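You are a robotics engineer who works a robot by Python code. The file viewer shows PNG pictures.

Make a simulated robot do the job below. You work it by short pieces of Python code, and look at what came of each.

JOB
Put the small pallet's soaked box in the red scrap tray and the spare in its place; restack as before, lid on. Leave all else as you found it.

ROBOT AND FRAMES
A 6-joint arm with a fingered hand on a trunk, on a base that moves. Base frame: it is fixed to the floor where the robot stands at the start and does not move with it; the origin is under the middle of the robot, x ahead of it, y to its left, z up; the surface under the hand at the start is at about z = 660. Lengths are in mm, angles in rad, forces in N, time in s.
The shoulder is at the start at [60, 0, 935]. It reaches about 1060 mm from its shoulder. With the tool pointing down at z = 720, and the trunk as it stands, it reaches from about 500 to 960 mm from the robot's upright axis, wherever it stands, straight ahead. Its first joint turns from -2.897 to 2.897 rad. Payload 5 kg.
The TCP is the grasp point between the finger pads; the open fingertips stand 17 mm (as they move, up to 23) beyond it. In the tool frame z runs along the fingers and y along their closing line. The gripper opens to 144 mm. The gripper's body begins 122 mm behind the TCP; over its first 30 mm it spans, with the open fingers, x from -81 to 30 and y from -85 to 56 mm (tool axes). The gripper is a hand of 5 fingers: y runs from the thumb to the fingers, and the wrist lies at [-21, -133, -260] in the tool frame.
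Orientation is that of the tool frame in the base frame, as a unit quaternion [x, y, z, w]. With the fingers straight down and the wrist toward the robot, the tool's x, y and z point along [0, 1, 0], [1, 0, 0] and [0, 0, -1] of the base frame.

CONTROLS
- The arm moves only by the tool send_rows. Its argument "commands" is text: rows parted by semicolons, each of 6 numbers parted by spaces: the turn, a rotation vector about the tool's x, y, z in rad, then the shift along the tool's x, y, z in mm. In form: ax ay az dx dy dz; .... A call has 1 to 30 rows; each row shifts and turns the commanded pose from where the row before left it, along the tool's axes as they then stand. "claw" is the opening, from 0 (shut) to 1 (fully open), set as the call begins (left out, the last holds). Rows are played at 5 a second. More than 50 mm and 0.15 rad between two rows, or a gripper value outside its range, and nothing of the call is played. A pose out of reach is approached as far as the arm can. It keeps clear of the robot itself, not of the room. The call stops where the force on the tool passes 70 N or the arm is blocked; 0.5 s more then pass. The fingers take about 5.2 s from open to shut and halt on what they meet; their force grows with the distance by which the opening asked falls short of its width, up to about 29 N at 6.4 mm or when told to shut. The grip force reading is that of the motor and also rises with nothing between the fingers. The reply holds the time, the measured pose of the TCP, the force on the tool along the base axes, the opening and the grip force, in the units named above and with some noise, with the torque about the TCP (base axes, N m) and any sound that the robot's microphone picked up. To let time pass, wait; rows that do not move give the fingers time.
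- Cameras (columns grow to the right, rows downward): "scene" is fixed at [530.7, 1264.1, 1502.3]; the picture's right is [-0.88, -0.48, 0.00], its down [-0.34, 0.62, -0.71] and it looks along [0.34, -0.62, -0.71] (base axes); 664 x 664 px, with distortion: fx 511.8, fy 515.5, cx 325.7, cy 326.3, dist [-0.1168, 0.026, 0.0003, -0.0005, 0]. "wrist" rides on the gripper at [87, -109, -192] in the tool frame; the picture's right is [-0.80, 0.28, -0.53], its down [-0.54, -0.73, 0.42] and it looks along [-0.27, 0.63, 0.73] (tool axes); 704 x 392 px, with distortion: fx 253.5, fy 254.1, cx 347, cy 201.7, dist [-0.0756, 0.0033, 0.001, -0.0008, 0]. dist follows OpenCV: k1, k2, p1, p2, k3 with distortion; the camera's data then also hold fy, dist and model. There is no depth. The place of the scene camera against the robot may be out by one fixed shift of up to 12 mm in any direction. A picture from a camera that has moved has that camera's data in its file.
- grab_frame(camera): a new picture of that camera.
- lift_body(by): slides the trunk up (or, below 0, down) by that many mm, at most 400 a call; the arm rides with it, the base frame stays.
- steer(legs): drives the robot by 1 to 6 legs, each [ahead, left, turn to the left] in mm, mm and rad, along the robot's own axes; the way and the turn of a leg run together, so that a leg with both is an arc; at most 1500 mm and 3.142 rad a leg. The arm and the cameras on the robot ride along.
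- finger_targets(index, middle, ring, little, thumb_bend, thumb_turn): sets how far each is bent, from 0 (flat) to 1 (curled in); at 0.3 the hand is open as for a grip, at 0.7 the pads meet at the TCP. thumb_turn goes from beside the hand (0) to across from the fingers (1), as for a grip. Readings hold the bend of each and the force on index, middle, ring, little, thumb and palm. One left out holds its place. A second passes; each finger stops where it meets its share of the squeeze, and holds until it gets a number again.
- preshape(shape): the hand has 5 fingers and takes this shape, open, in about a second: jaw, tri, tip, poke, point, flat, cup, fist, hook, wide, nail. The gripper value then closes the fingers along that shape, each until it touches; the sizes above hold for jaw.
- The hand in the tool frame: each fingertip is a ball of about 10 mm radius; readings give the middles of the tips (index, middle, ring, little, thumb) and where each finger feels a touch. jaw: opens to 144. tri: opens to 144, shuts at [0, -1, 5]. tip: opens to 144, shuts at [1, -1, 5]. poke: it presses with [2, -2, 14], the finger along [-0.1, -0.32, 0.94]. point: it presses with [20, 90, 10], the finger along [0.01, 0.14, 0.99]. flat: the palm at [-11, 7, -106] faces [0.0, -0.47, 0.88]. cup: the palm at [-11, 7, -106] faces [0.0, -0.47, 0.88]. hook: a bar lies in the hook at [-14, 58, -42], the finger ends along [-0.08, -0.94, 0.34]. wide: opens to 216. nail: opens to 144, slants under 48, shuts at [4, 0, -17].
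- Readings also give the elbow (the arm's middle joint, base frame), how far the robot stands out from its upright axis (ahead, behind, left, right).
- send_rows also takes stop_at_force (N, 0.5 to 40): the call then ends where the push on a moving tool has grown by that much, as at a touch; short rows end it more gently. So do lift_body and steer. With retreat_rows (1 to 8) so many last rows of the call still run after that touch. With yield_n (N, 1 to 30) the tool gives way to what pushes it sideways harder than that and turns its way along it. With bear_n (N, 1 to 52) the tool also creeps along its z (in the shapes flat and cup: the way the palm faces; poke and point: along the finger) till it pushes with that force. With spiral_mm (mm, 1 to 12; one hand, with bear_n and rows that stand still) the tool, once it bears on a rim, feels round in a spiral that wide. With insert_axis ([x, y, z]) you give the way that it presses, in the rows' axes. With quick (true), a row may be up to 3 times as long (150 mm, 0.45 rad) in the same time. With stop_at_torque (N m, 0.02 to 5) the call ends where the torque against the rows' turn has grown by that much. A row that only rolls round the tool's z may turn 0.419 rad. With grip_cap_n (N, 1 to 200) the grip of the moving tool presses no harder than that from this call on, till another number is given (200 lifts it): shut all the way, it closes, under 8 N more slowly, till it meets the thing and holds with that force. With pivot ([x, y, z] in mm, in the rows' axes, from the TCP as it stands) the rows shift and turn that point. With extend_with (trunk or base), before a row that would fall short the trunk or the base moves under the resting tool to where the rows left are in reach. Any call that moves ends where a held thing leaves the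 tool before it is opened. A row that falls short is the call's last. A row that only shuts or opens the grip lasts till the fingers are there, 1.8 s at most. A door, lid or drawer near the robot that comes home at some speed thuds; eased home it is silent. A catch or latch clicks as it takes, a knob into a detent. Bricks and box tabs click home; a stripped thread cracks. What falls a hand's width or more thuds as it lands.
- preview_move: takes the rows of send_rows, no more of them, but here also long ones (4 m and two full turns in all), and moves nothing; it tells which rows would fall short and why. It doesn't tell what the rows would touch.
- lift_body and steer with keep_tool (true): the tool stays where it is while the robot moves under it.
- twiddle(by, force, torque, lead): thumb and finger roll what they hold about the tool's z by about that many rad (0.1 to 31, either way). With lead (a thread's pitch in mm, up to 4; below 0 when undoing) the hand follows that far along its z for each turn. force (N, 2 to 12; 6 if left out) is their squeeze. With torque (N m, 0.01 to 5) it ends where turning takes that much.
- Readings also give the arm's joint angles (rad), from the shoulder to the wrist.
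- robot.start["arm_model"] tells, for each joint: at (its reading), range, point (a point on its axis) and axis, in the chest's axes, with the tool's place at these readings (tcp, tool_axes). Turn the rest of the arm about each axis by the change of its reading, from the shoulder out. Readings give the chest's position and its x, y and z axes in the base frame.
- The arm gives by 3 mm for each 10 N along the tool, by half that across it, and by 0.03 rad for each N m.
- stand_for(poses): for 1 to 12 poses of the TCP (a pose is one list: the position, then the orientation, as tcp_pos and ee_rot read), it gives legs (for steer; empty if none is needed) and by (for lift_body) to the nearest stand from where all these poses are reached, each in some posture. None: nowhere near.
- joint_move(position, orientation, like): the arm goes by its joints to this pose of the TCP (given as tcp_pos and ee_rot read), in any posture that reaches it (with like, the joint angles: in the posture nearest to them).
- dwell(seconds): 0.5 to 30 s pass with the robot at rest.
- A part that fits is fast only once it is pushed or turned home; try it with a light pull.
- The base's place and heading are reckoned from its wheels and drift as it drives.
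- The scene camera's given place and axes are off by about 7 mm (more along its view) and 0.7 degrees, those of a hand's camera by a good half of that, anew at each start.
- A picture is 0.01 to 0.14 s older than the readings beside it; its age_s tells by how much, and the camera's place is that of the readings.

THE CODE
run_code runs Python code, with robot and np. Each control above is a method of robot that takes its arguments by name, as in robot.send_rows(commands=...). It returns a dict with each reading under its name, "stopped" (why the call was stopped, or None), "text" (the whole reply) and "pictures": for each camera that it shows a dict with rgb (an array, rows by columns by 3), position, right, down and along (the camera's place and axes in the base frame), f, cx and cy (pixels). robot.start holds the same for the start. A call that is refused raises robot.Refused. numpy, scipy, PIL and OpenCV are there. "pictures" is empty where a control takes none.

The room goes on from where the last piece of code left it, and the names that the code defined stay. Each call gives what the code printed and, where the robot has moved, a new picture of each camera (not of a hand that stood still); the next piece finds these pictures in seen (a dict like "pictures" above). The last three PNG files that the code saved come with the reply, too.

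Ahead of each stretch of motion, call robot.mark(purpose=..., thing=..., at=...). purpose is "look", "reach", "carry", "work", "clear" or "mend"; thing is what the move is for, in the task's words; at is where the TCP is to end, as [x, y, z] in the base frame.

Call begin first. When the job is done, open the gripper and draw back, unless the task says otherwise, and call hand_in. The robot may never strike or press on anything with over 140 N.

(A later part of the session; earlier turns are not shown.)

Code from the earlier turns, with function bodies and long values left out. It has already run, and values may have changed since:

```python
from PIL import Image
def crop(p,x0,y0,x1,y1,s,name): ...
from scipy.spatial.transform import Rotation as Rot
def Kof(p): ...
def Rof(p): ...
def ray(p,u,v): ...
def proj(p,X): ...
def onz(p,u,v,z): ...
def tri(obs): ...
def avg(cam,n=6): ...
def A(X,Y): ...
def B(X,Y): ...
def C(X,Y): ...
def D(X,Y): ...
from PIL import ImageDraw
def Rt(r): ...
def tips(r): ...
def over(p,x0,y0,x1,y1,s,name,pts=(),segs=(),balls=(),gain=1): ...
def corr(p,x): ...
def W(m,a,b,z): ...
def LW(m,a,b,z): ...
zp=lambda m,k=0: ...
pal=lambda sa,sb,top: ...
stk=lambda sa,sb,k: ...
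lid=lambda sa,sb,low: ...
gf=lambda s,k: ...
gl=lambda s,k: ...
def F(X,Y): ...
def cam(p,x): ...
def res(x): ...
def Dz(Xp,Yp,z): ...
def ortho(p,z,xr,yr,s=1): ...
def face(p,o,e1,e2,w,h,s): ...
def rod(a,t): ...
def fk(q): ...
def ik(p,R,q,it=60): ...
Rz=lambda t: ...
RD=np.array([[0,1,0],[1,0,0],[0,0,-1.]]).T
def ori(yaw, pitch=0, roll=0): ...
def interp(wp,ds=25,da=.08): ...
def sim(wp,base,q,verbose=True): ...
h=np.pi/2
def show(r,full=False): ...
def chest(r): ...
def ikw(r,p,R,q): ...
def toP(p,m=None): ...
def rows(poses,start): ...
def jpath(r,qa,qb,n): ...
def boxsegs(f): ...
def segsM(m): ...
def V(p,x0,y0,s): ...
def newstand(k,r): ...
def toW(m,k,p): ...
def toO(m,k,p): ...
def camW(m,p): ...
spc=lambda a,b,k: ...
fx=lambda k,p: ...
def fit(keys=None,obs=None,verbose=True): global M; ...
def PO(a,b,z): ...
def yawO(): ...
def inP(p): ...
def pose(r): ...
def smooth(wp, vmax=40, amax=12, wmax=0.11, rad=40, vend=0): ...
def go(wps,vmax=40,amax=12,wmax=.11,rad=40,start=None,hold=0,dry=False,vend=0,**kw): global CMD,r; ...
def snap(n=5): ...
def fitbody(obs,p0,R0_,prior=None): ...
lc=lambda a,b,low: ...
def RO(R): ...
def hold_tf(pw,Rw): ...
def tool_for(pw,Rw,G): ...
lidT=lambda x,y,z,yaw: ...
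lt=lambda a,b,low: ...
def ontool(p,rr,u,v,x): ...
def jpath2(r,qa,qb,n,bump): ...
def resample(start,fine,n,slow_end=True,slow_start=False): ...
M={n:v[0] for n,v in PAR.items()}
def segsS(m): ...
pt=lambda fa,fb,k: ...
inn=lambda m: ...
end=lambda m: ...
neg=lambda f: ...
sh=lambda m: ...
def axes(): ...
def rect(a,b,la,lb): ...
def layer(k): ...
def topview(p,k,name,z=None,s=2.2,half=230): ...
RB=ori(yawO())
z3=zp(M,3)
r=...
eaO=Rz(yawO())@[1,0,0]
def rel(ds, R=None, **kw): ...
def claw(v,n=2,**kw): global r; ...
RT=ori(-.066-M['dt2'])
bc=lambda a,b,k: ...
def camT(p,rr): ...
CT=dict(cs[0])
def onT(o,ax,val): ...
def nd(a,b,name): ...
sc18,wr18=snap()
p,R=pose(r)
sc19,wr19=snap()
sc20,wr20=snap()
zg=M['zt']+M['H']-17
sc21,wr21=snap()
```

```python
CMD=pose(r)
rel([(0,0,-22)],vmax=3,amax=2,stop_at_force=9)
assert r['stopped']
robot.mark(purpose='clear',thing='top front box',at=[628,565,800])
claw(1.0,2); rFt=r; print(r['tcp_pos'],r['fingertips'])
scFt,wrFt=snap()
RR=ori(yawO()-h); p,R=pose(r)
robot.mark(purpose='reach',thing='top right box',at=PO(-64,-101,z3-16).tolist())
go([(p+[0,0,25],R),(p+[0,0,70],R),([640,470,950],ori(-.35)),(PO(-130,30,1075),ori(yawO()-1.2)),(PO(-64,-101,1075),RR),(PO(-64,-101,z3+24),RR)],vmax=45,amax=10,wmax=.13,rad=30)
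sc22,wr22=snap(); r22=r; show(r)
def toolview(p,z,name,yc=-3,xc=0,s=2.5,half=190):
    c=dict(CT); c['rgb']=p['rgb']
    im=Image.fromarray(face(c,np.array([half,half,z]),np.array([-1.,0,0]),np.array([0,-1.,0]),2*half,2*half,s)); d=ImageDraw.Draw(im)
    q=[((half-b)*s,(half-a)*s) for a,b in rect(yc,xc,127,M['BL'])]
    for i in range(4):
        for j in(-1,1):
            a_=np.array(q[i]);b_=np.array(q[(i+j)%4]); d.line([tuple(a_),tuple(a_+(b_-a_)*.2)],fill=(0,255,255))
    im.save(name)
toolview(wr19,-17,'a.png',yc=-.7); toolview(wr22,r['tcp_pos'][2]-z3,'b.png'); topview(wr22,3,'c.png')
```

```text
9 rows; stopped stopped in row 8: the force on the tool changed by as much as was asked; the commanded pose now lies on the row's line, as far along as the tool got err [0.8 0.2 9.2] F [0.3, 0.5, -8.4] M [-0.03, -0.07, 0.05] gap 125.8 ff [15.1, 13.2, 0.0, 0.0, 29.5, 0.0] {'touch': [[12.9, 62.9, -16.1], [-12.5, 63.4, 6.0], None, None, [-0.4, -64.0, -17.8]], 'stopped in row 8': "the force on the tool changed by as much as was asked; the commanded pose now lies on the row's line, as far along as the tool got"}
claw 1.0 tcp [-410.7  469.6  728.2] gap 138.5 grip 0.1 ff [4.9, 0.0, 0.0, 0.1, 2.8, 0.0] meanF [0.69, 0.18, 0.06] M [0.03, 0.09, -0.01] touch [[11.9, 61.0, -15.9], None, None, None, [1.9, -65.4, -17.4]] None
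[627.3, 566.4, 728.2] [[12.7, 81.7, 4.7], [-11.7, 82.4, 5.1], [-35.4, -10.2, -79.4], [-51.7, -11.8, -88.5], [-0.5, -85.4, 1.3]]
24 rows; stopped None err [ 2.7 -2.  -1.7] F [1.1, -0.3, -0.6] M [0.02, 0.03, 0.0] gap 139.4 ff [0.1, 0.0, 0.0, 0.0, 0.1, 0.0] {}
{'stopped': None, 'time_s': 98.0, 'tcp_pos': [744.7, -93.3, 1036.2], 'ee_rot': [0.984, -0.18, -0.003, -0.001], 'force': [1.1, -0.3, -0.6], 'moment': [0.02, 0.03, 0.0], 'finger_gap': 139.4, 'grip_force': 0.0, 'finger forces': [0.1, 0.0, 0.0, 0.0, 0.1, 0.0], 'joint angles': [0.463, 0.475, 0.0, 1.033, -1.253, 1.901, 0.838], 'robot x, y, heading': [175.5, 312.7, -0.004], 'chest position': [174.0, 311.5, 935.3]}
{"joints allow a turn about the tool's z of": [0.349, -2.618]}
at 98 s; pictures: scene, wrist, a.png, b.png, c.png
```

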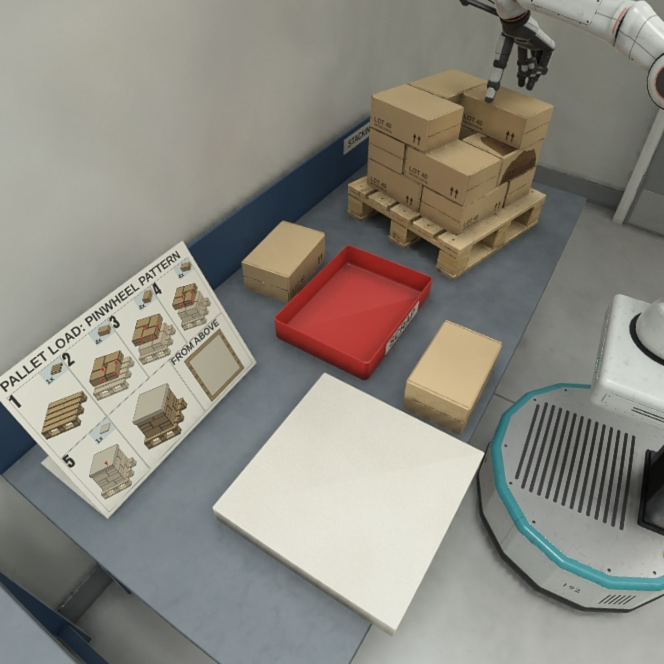

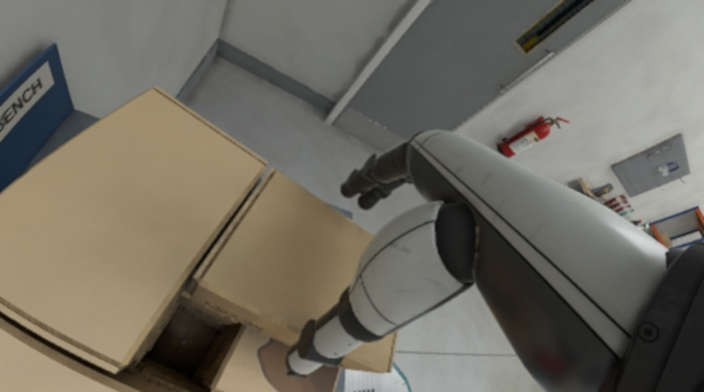

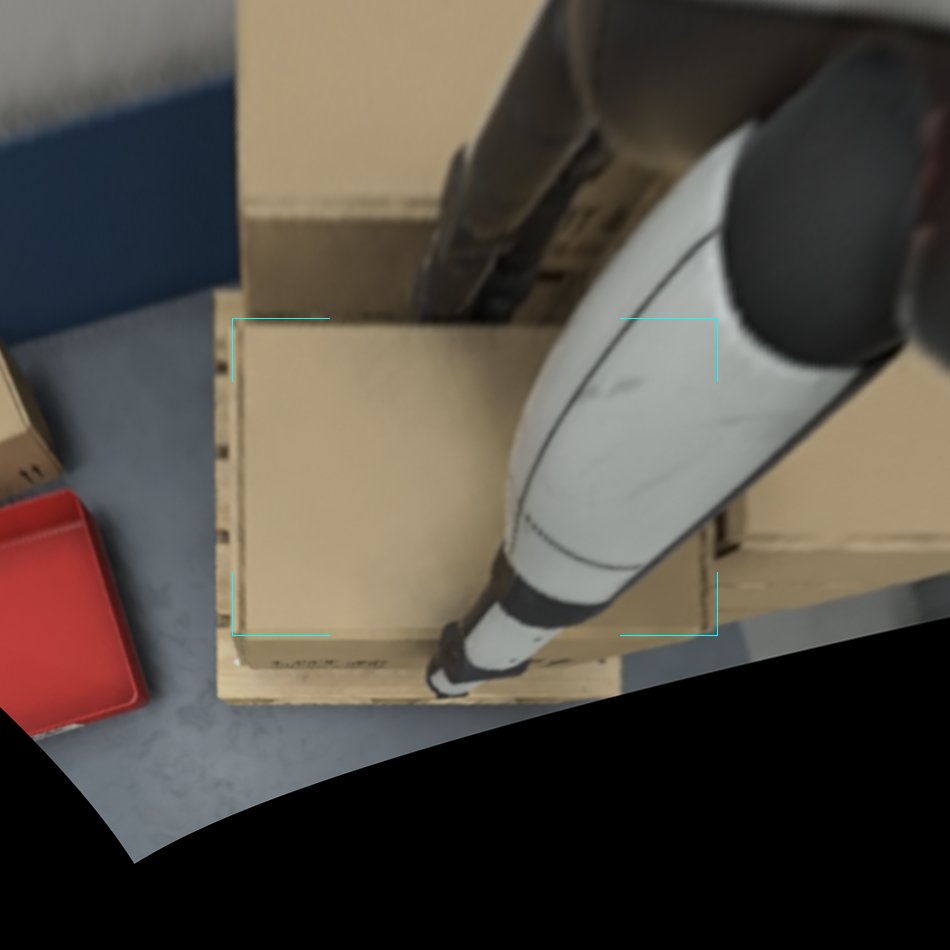

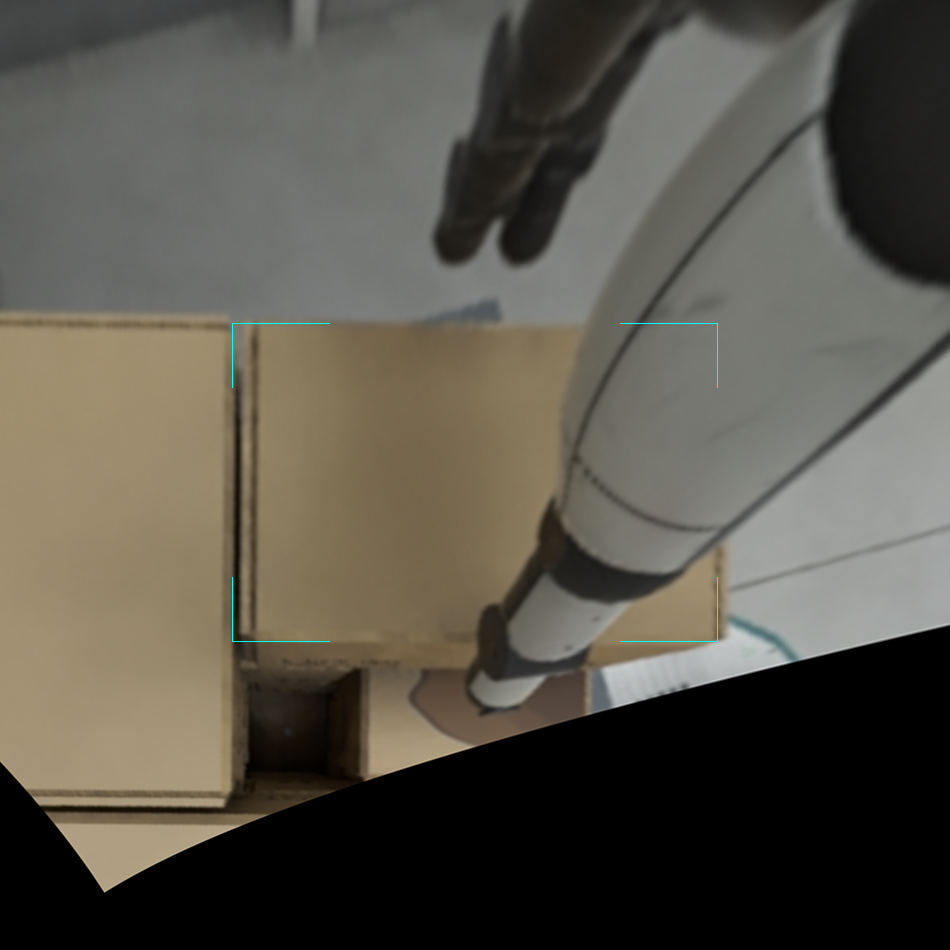

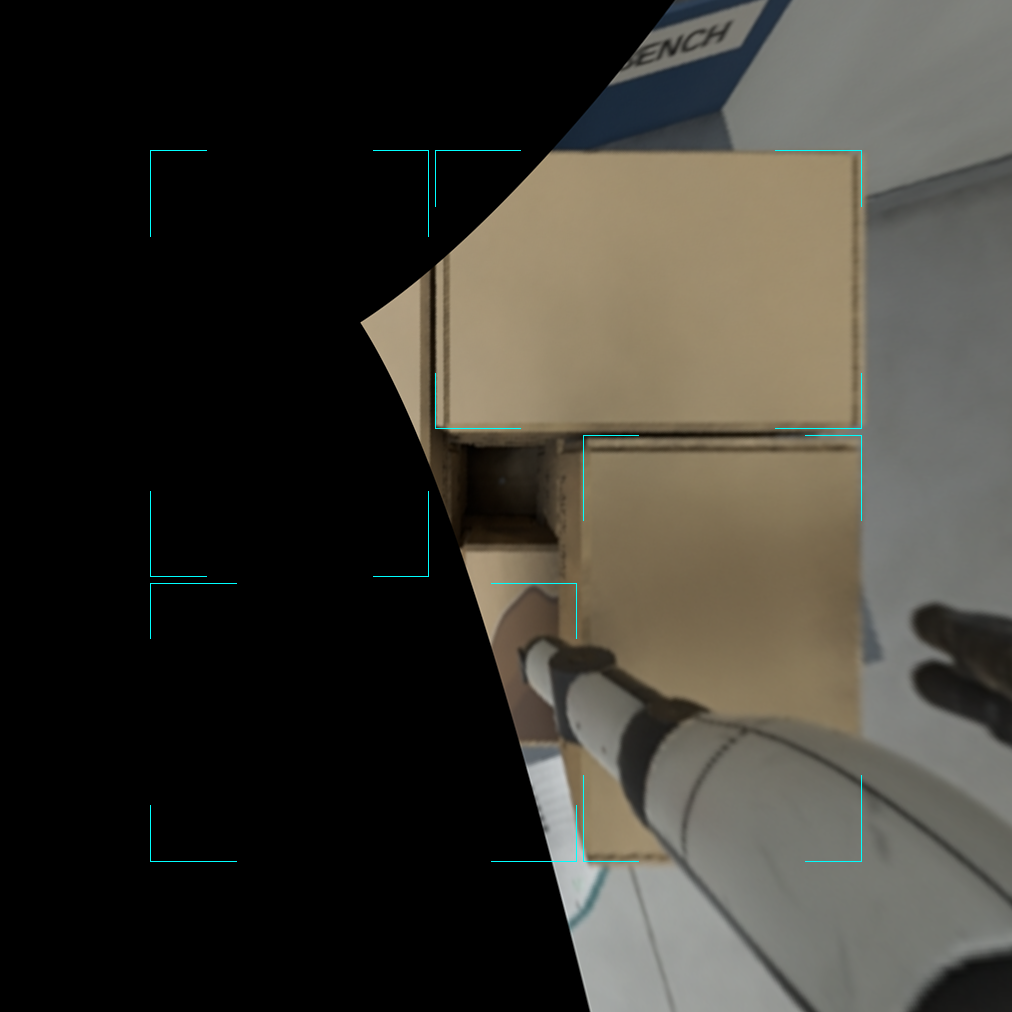

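```python
def descend_grip(dx,dy,dyaw,ztop,depth=16):
    global CMD
    p,R=pose(r); yw=Rot.from_matrix(R@RD.T).as_rotvec()[2]; R2=ori(yw+dyaw); p2=p+R@[dx,dy,0]
    go([(np.r_[p2[:2],ztop+14],R2),(np.r_[p2[:2],ztop-depth],R2)],vmax=4,amax=2,rad=4,claw=.95,stop_at_force=6)
    assert r['tcp_pos'][2]<ztop-depth+4
    claw(0,3); print(r['fingertips'],r['bend']); CMD=pose(r)
descend_grip(-3.5,.5,-.008,z3)
rR=r; scR,wrR=snap()
robot.mark(purpose='carry',thing='top right box',at=[632,320,728])
rel([(-.5,0,8)],vmax=2,amax=1,hold=2); print(r['tcp_pos'])
sc23,wr23=snap(); nd(wrR,wr23,'c.png'); toolview(wrR,-16,'a.png',yc=-1)
RT2=ori(-h-.12)
go([(PO(-100,-101,1022),RR),(PO(-290,-70,1022),RR),([570,180,1000],ori(-h-.25)),([628,335,920],RT2),([628,335,722],RT2)],dry=True)
```

```text
12 rows; stopped None err [-0.2  0.9  2. ] F [0.6, 0.8, 4.0] M [-0.02, 0.05, -0.02] gap 135.3 ff [8.2, 1.3, 0.1, 0.0, 10.5, 0.0] {'touch': [[12.1, 63.8, -14.9], [-12.3, 64.1, 6.4], None, None, [2.1, -63.2, -14.4]]}
claw 0 tcp [ -63.  -101.2 1000.9] gap 132.3 grip 28.1 ff [27.5, 7.6, 0.1, 0.1, 34.9, 0.1] meanF [-0.09, -0.7, 4.13] M [-0.31, 0.15, -0.03] touch [[12.3, 61.8, -14.2], [-12.0, 61.5, 6.8], None, None, [0.8, -65.7, -15.7]] None
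[[12.6, 78.4, 6.0], [-12.0, 68.9, 5.5], [-36.2, -6.4, -92.0], [-51.8, -7.6, -100.1], [0.5, -77.7, 4.0]] [0.31, 0.37, 1.0, 1.0, 0.32, 0.98]
8 rows; stopped None err [-0.2  1.1 -7.3] F [0.9, -1.4, -8.6] M [0.0, 0.05, 0.02] gap 132.3 ff [25.5, 7.9, 0.0, 0.0, 34.6, 0.0] {'mean force': [-0.79, -0.83, -8.2], 'touch': [[13.4, 61.0, -13.0], [-11.8, 61.5, 6.6], None, None, [1.4, -65.8, -15.2]]}
[742.1, -90.6, 1001.6]
22 every row is in reach
fingertips at the last pose, as now bent (base frame): [[633.0, 258.0, 720.0], [609.0, 270.0, 720.0], [594.0, 346.0, 818.0], [578.0, 350.0, 825.0], [639.0, 413.0, 722.0]]
at 104 s; pictures: scene, wrist, c.png, a.png
```

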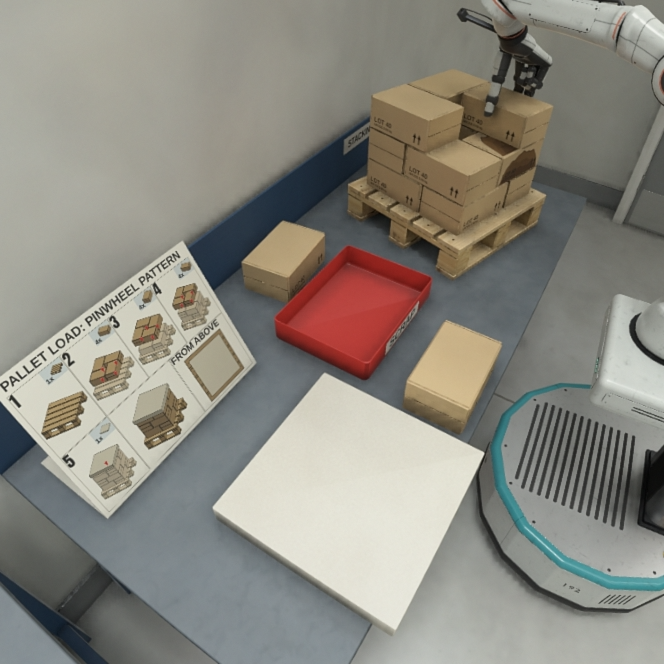

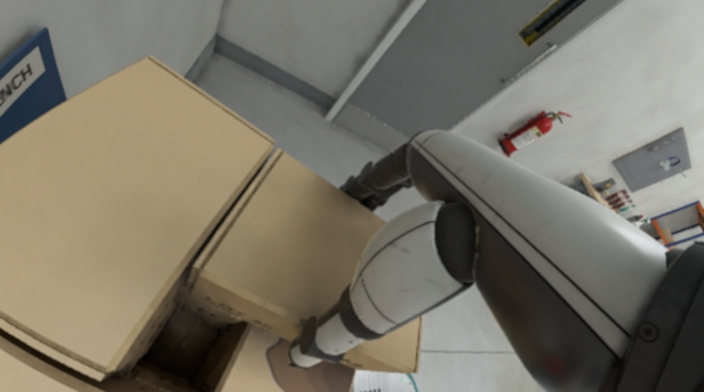

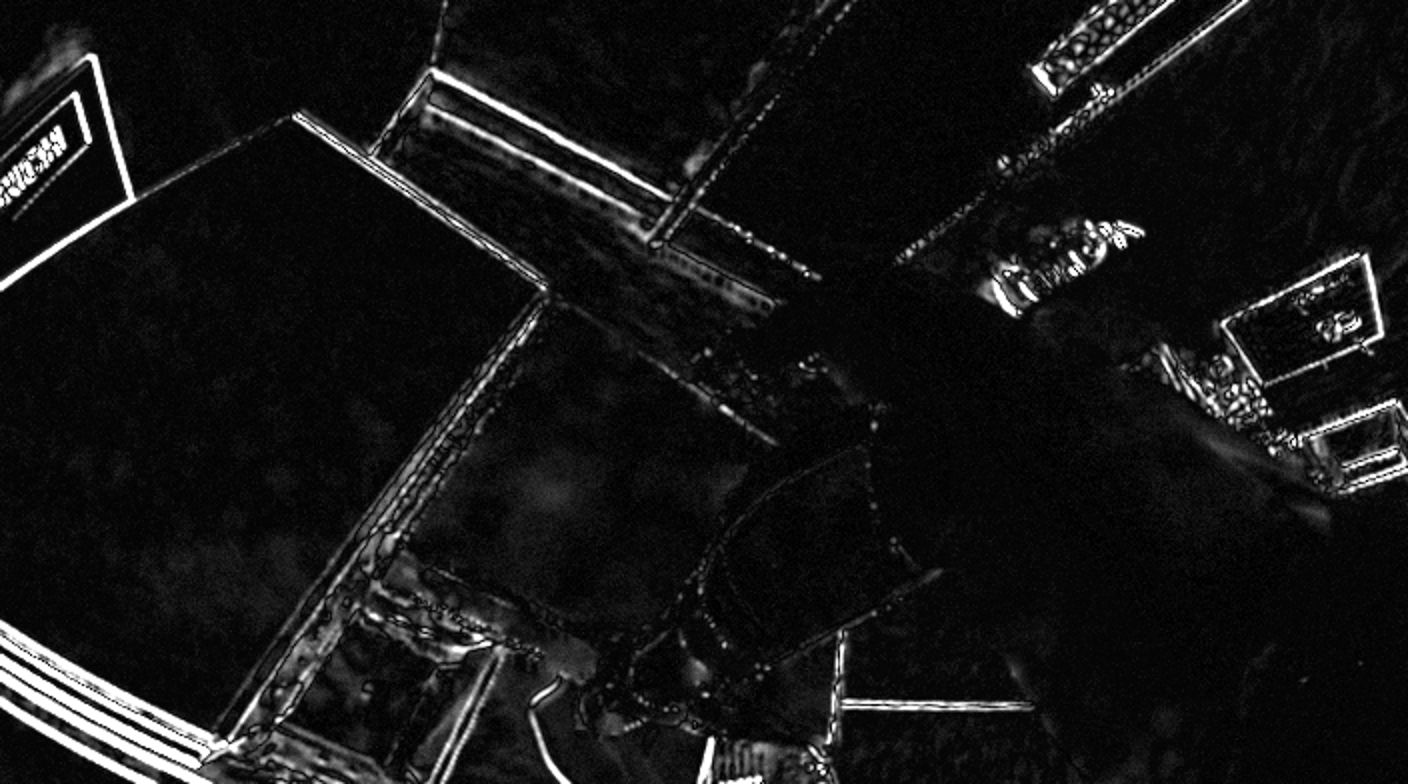

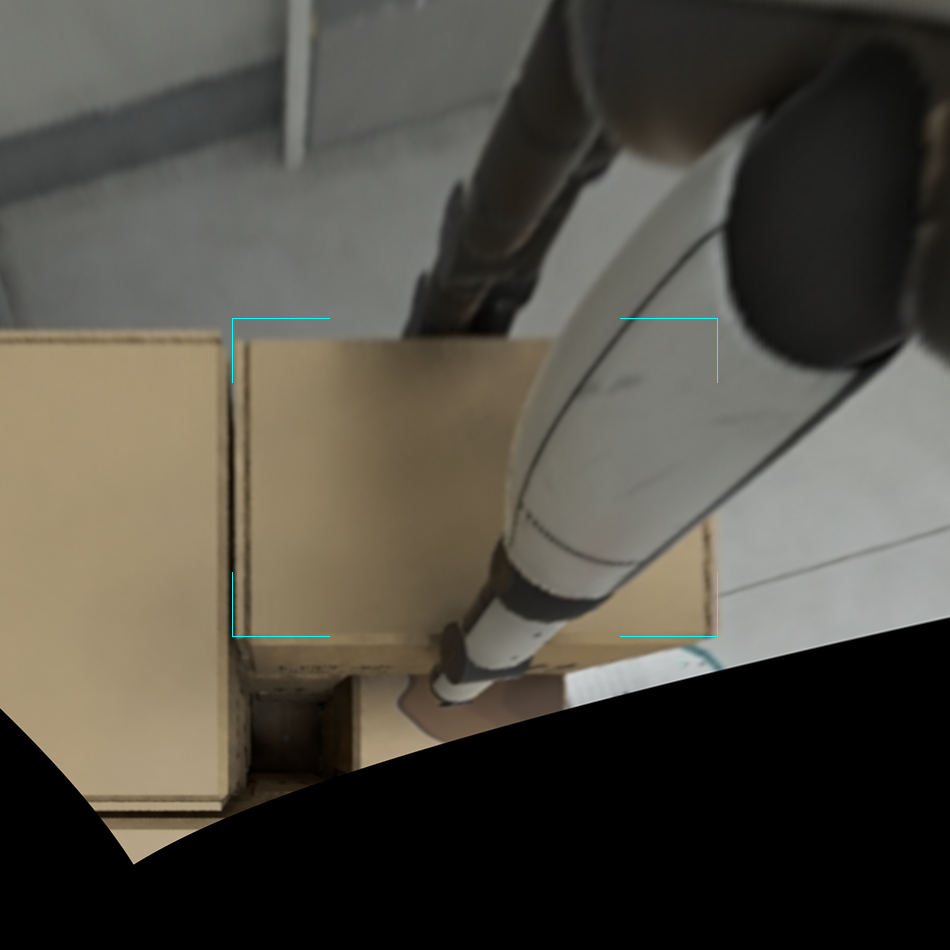

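```python
rel([(-5,0,17)],vmax=4,amax=2,hold=2)
assert r['touch'][0][2]<-11 and r['touch'][4][2]<-12
go([(PO(-100,-101,1022),RR),(PO(-290,-70,1022),RR),([570,180,1000],ori(-h-.25)),([628,335,920],RT2),([628,335,742],RT2)],vmax=36,amax=6,rad=50)
sc24,wr24=snap(); r24=r; show(r)
crop(sc24,330,170,600,470,4,'a.png'); toolview(wr24,-13,'b.png',s=1.6,half=300)
```

```text
9 rows; stopped None err [-1.7  1.7 -1.3] F [0.6, -0.3, -10.0] M [-0.02, -0.02, -0.03] gap 131.9 ff [19.5, 11.1, 0.0, 0.0, 32.2, 0.0] {'mean force': [0.07, -0.03, -9.63], 'touch': [[12.4, 61.7, -4.4], [-12.1, 62.5, 6.0], None, None, [1.5, -64.2, -15.7]]}
Traceback (most recent call last):
  File "code42", line 3, in <module>
    assert r['touch'][0][2]<-11 and r['touch'][4][2]<-12
           ^^^^^^^^^^^^^^^^^^^^^^^^^^^^^^^^^^^^^^^^^^^^^
AssertionError
at 107 s; pictures: scene, wrist
```

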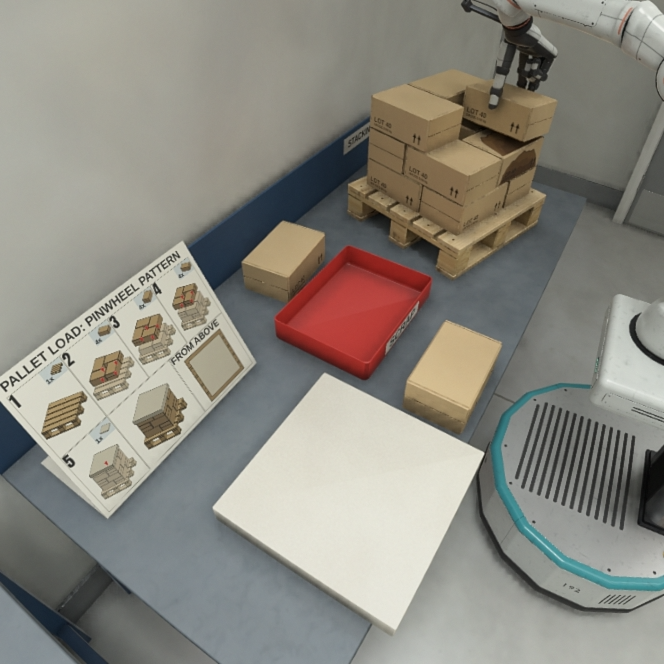

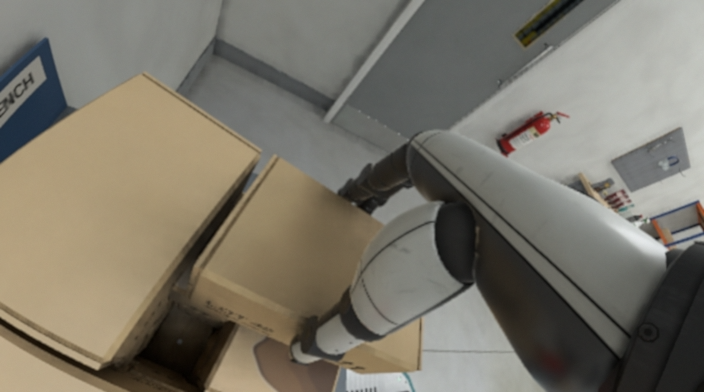

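```python
print(r['fingertips'],r['bend'],r['tcp_pos'])
robot.mark(purpose='mend',thing='top right box',at=PO(-69,-101,z3-16).tolist())
p,R=pose(r); CMD=(p,R)
Rp=ori(yawO()-h-.005,np.radians(4))
go([(p+[0,0,-8],Rp),(p+[0,0,-22],Rp)],vmax=3,amax=2,wmax=.025,rad=3,stop_at_force=9)
print(r['tcp_pos'])
def ft(**k):
    global r
    r=robot.finger_targets(**k); print('ft',k,'bend',r['bend'],'tips',[r['fingertips'][i] for i in(0,1,4)],'ff',r['finger forces'],'grip',r['grip_force'],'F',r['force'],'touch',r.get('touch'),r['shape'],inP(r['tcp_pos']))
ft(middle=.32,thumb_bend=.26)
sc25,wr25=snap(); topview(wr25,3,'a.png'); crop(sc25,420,0,600,200,6,'b.png')
```

```text
[[13.0, 73.8, 6.8], [-12.1, 69.0, 7.0], [-36.6, -6.3, -93.3], [-51.8, -7.6, -100.1], [0.3, -75.2, 5.2]] [0.32, 0.37, 1.0, 1.0, 0.33, 0.98] [736.0, -88.2, 1024.6]
9 rows; stopped stopped in row 9: the force on the tool changed by as much as was asked; the commanded pose now lies on the row's line, as far along as the tool got err [-0.2  0.1  3.8] F [-0.4, -0.1, -7.7] M [-0.13, -0.06, 0.01] gap 131.8 ff [19.6, 10.6, 0.0, 0.0, 32.3, 0.1] {'touch': [[13.8, 63.0, -3.6], [-12.2, 60.7, 6.2], None, None, [1.2, -64.6, -13.9]], 'stopped in row 9': "the force on the tool changed by as much as was asked; the commanded pose now lies on the row's line, as far along as the tool got"}
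[735.8, -88.1, 1006.4]
ft {'middle': 0.32, 'thumb_bend': 0.26} bend [0.33, 0.32, 1.0, 1.0, 0.19, 0.97] tips [[12.7, 72.9, 7.4], [-12.2, 78.2, 7.8], [-0.6, -86.4, 2.7]] ff [2.6, 0.1, 0.1, 0.0, 0.2, 0.0] grip 1.3 F [-1.4, -1.8, 2.8] touch [[12.8, 61.0, -3.6], None, None, None, None] fingers [ -70.9 -100.1 1006.2]
at 110 s; pictures: scene, wrist, a.png, b.png
```

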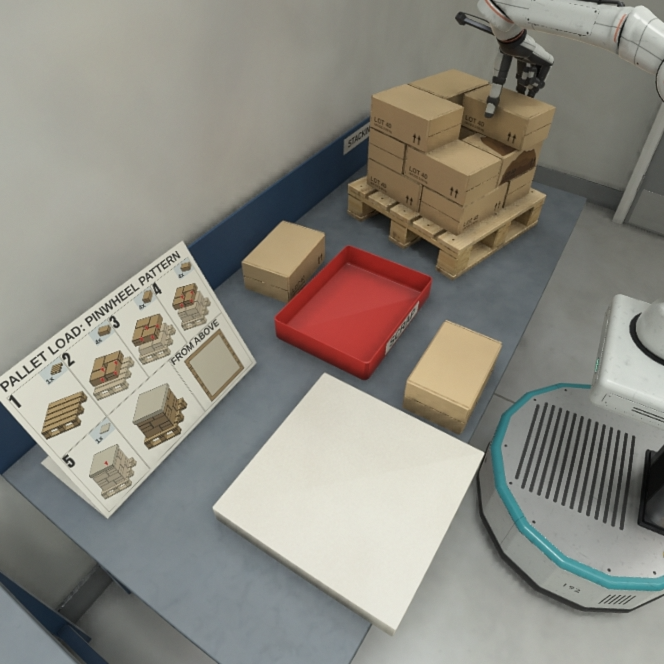

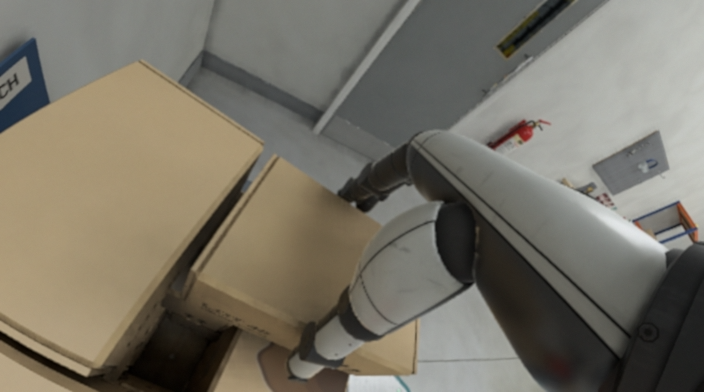

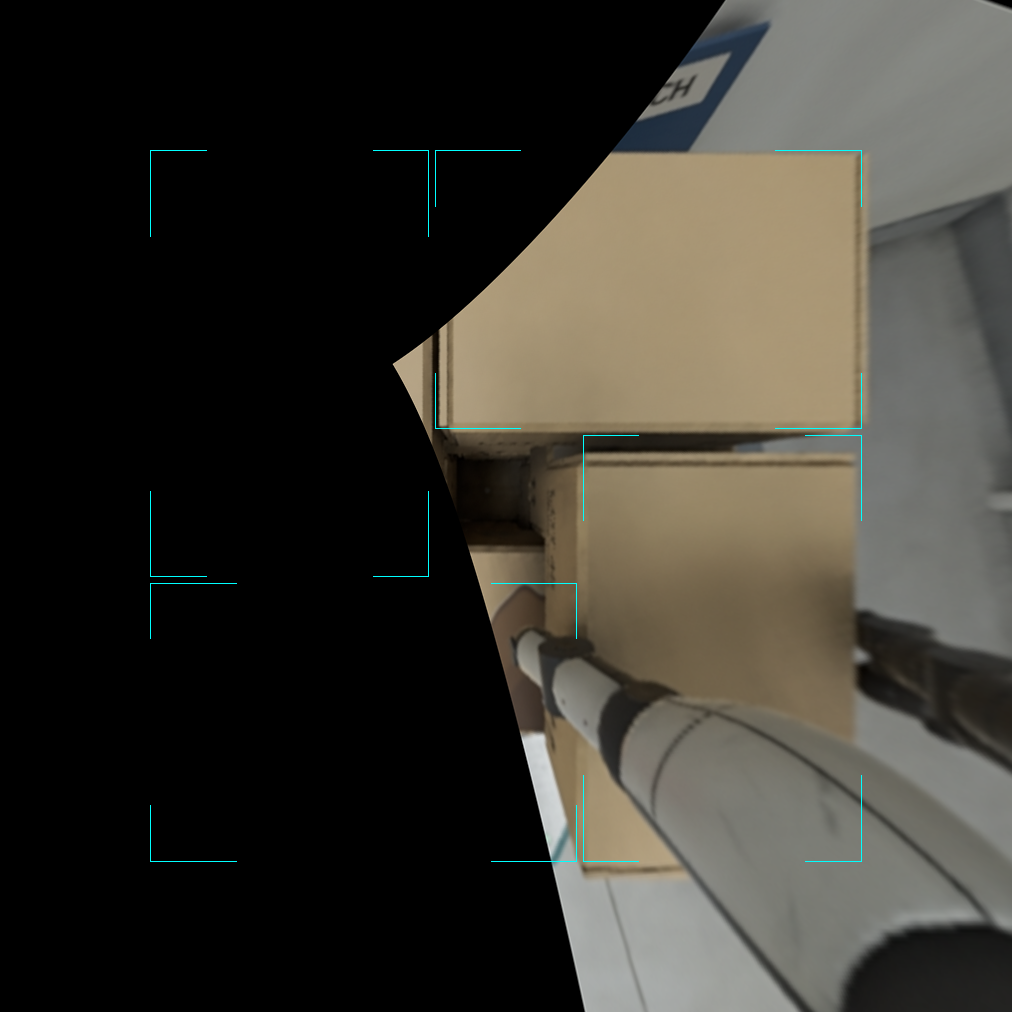

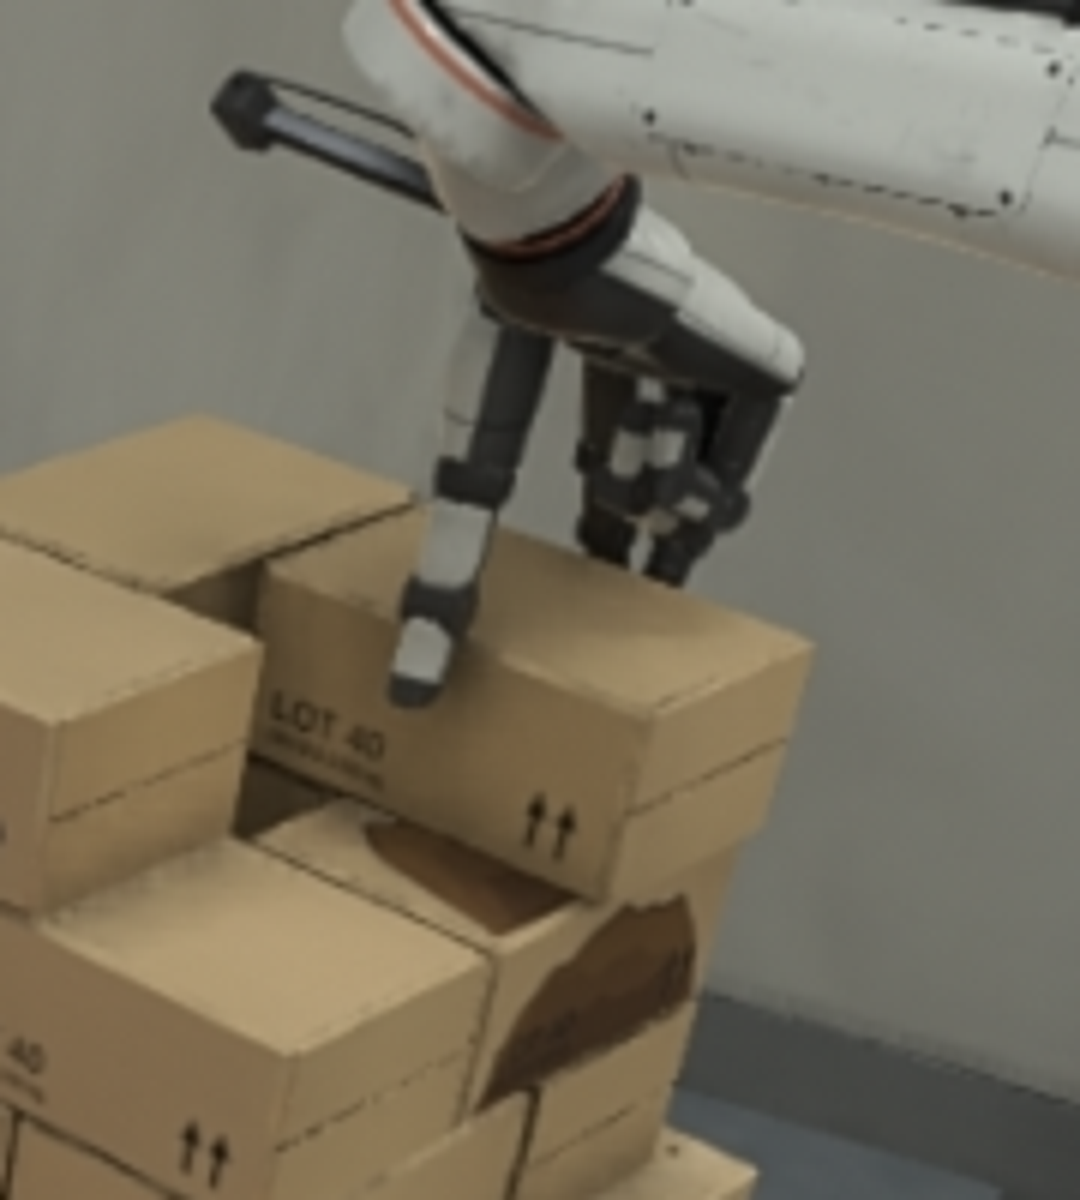

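```python
ft(index=.36)
p,R=pose(r); RR2=ori(yawO()-h-.005)
go([(np.r_[(p+R@[0,0,0])[:2],z3-17],RR2)],vmax=3,amax=2,wmax=.025,stop_at_force=6)
print(r['tcp_pos'],r['fingertips'])
rel([(0,2,0)],vmax=2,amax=2)
ft(index=.7,middle=.7,thumb_bend=.7)
rR=r; scR,wrR=snap(); toolview(wrR,-17,'a.png',yc=-1)
```

```text
ft {'index': 0.36} bend [0.31, 0.32, 1.0, 1.0, 0.14, 0.97] tips [[9.0, 82.4, 4.4], [-14.9, 77.3, 5.9], [-1.9, -87.2, 1.0]] ff [0.0, 0.1, 0.0, 0.0, 0.0, 0.0] grip 0.0 F [0.0, 0.7, 0.3] touch None fingers [ -70.3 -100.5 1004.9]
4 rows; stopped None err [ 0.1  0.7 -0.2] F [-0.1, -0.7, 0.1] M [0.01, -0.01, 0.0] gap 144.0 ff [1.3, 0.0, 0.0, 0.1, 0.0, 0.0] {'touch': [[9.4, 61.2, -18.2], None, None, None, None]}
[736.4, -87.9, 996.7] [[8.6, 72.1, 5.9], [-14.5, 78.0, 4.9], [-36.6, -6.3, -93.3], [-50.8, -8.6, -99.5], [-1.9, -87.2, 1.0]]
2 rows; stopped None err [-0.6 -1.5  0.7] F [-0.3, -3.3, 0.4] M [0.09, -0.02, -0.03] gap 144.1 ff [3.8, 0.0, 0.0, 0.1, 0.0, 0.0] {'touch': [[10.1, 62.4, -17.1], None, None, None, None]}
ft {'index': 0.7, 'middle': 0.7, 'thumb_bend': 0.7} bend [0.35, 0.34, 1.0, 1.0, 0.34, 0.98] tips [[9.4, 72.4, 5.2], [-23.0, 73.0, 9.8], [0.4, -73.0, 5.7]] ff [10.5, 5.7, 0.0, 0.0, 19.0, 0.1] grip 17.6 F [1.4, 2.0, 4.8] touch [[9.7, 64.3, -16.7], [-24.7, 65.1, 10.6], None, None, [2.6, -62.9, -14.3]] fingers [-69.5 -97.  998. ]
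at 115 s; pictures: scene, wrist, a.png
```

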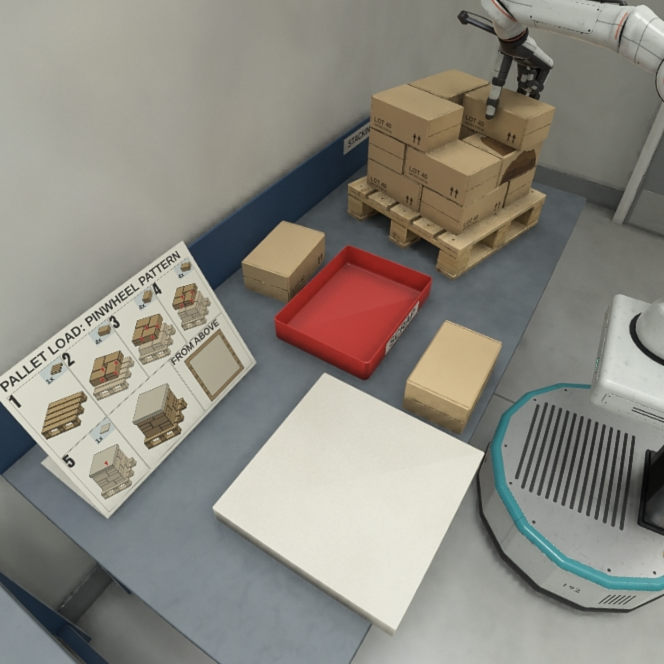

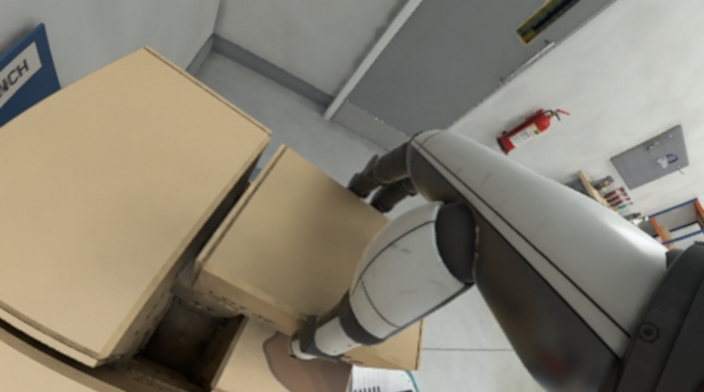

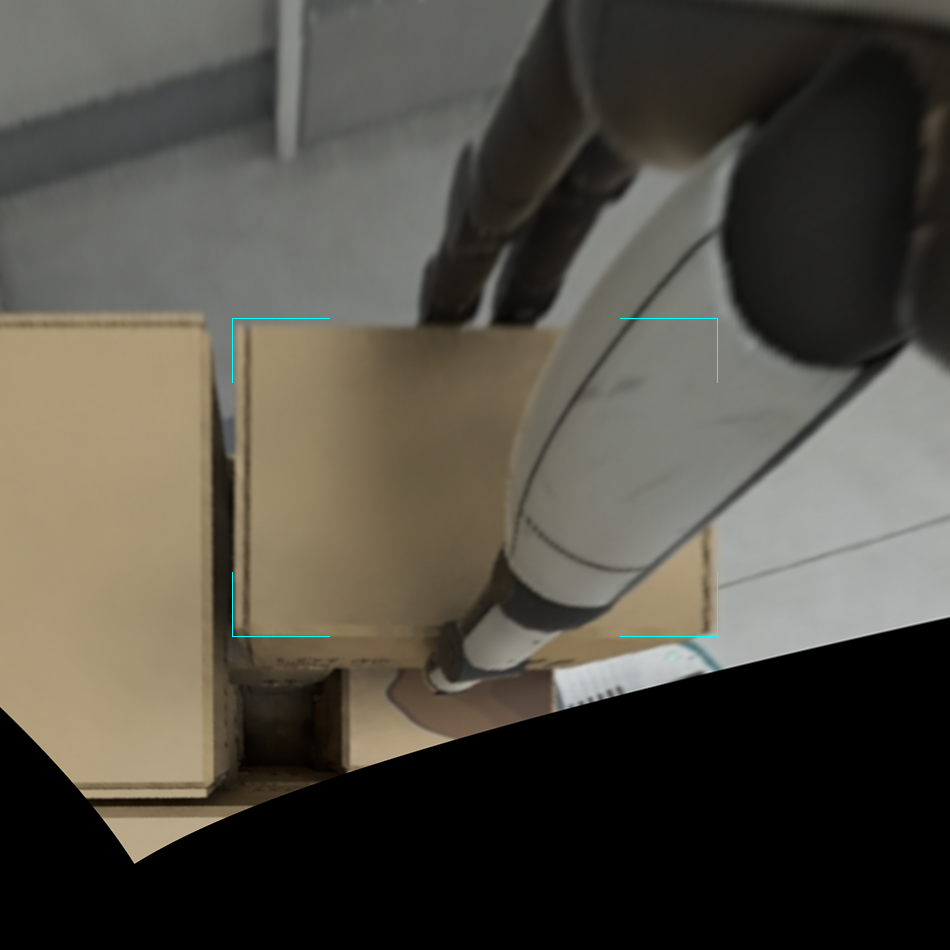

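```python
r=robot.dwell(seconds=.6); print(r['text'])
```

```text
time_s: 115.7
tcp_pos: [738.0, -85.8, 997.9]
ee_rot: [0.982, -0.19, -0.001, 0.003]
force: [1.7, 1.2, 3.0]
mean force: [1.86, 1.48, 3.86]
moment: [-0.11, 0.09, 0.0]
finger_gap: 131.6
grip_force: 17.9
shape: fingers
bend: [0.35, 0.34, 1.0, 1.0, 0.34, 0.98]
finger forces: [10.7, 5.9, 0.0, 0.0, 18.9, 0.0]
fingertips: [[8.9, 74.2, 5.5], [-23.0, 73.0, 9.8], [-36.6, -6.3, -93.3], [-50.8, -8.6, -99.5], [0.4, -73.0, 5.7]]
touch: [[10.7, 64.5, -15.5], [-23.5, 64.2, 9.4], -, -, [0.4, -61.7, -14.9]]
joint angles: [0.454, 0.431, 0.0, 1.189, -1.213, 1.796, 0.979]
elbow: [398.1, 227.4, 1239.7]
trunk travel left (down, up): [-345.0, 245.0]
robot x, y, heading: [175.5, 312.6, -0.004]
stands out: [713.0, 319.0, 319.0, 484.0]
chest position: [173.9, 311.7, 935.3]
chest axes: [[1.0, -0.0035, -0.001], [0.0035, 1.0, 0.0003], [0.001, -0.0003, 1.0]]
at 116 s; pictures: scene, wrist
```

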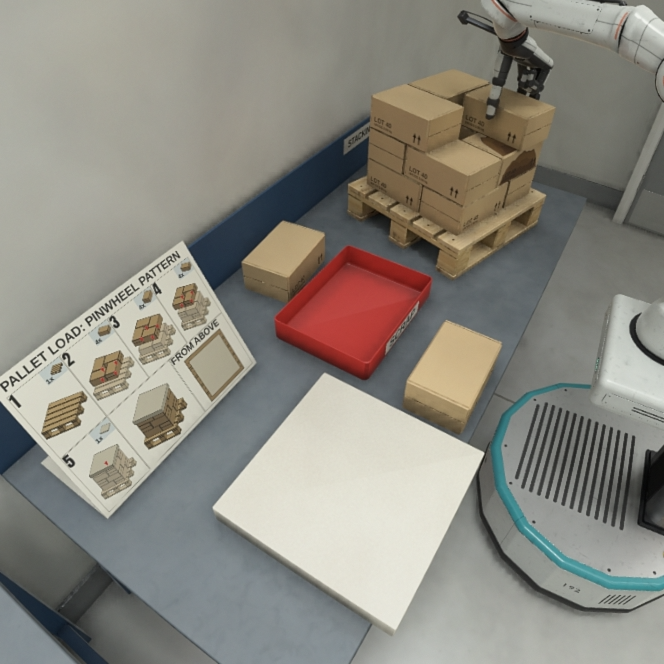

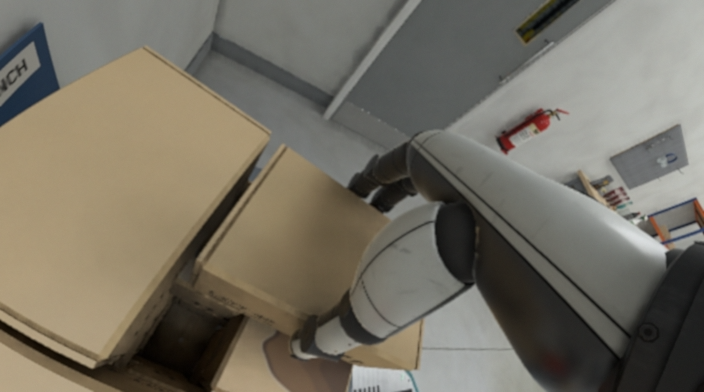

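```python
claw(0,3); print(r['shape'],r['fingertips'],r['bend'])
rR=r; scR,wrR=snap(); toolview(wrR,-17,'a.png',yc=-1)
```

```text
claw 0 tcp [-72.5 -96.6 998.9] gap 127.7 grip 29.4 ff [17.8, 8.7, 0.0, 0.0, 28.8, 0.0] meanF [-0.47, 2.8, 3.49] M [-0.11, 0.0, -0.18] touch [[11.7, 66.2, -15.3], [-13.1, 66.9, 7.0], None, None, [2.2, -61.2, -10.8]] None
tri [[10.9, 73.0, 5.8], [-12.7, 73.4, 7.0], [-35.0, -8.9, -90.0], [-52.2, -8.5, -98.1], [1.0, -69.9, 5.4]] [0.35, 0.35, 1.0, 1.0, 0.35, 0.98]
at 117 s; pictures: scene, wrist, a.png
```

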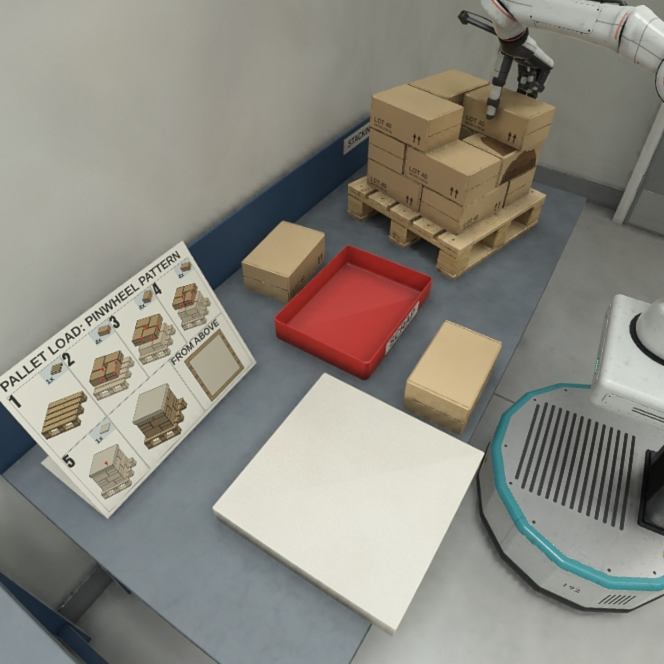

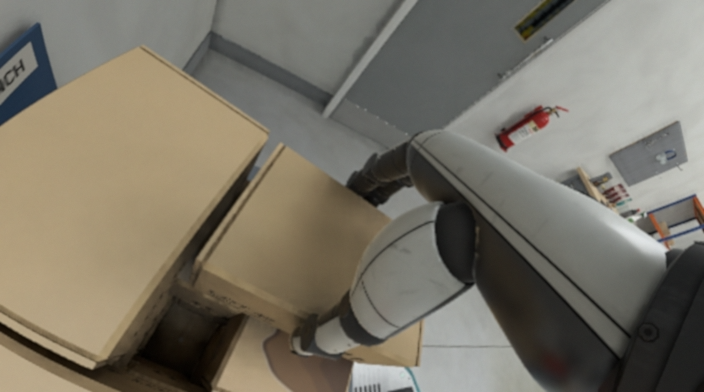

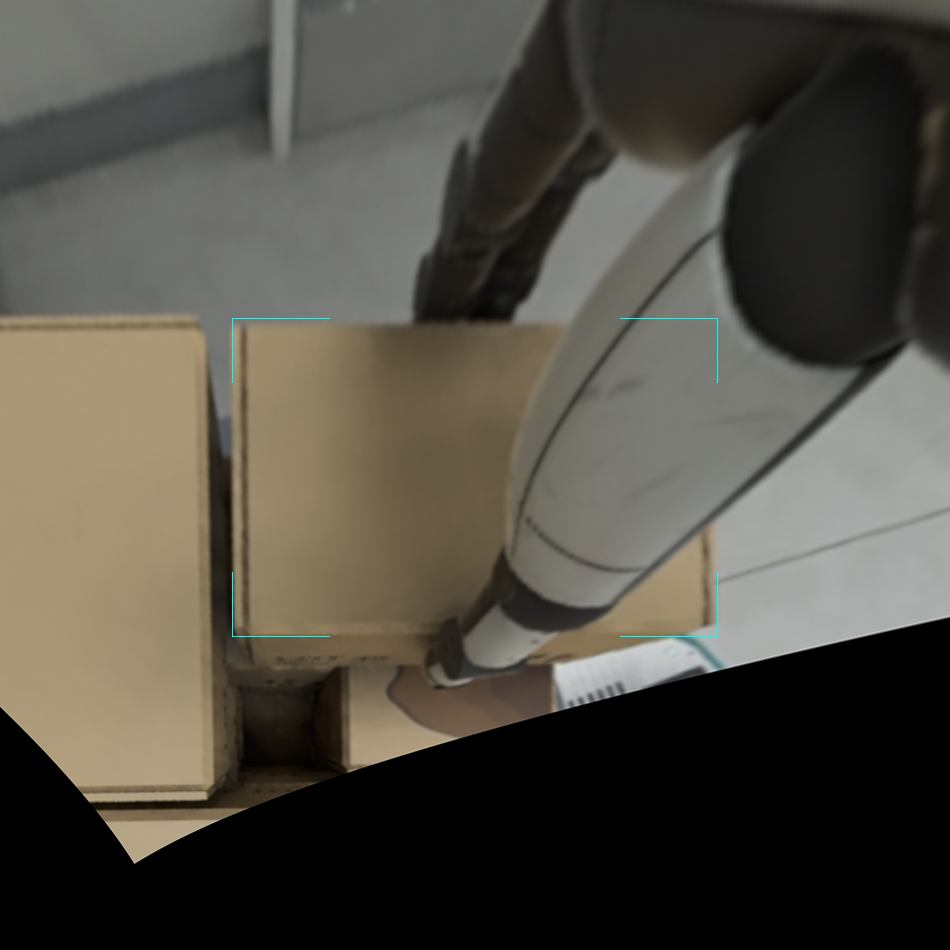

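```python
robot.mark(purpose='carry',thing='top right box',at=[628,335,728])
CMD=pose(r)
rel([(0,0,8),(-3,0,24)],vmax=2.5,amax=1,rad=3,hold=2); print(r['tcp_pos'])
sc23,wr23=snap(); nd(wrR,wr23,'c.png'); toolview(wr23,-17,'a.png',yc=-1)
```

```text
14 rows; stopped None err [ 1.4 -2.9 -1.7] F [-0.3, 0.1, -9.7] M [0.02, 0.0, 0.0] gap 128.2 ff [18.1, 8.6, 0.0, 0.0, 27.6, 0.0] {'mean force': [-0.22, -0.18, -9.4], 'touch': [[12.5, 65.3, -16.6], [-13.2, 66.0, 7.1], None, None, [3.8, -61.3, -9.9]]}
[734.3, -85.9, 1021.2]
at 120 s; pictures: scene, wrist, c.png, a.png
```

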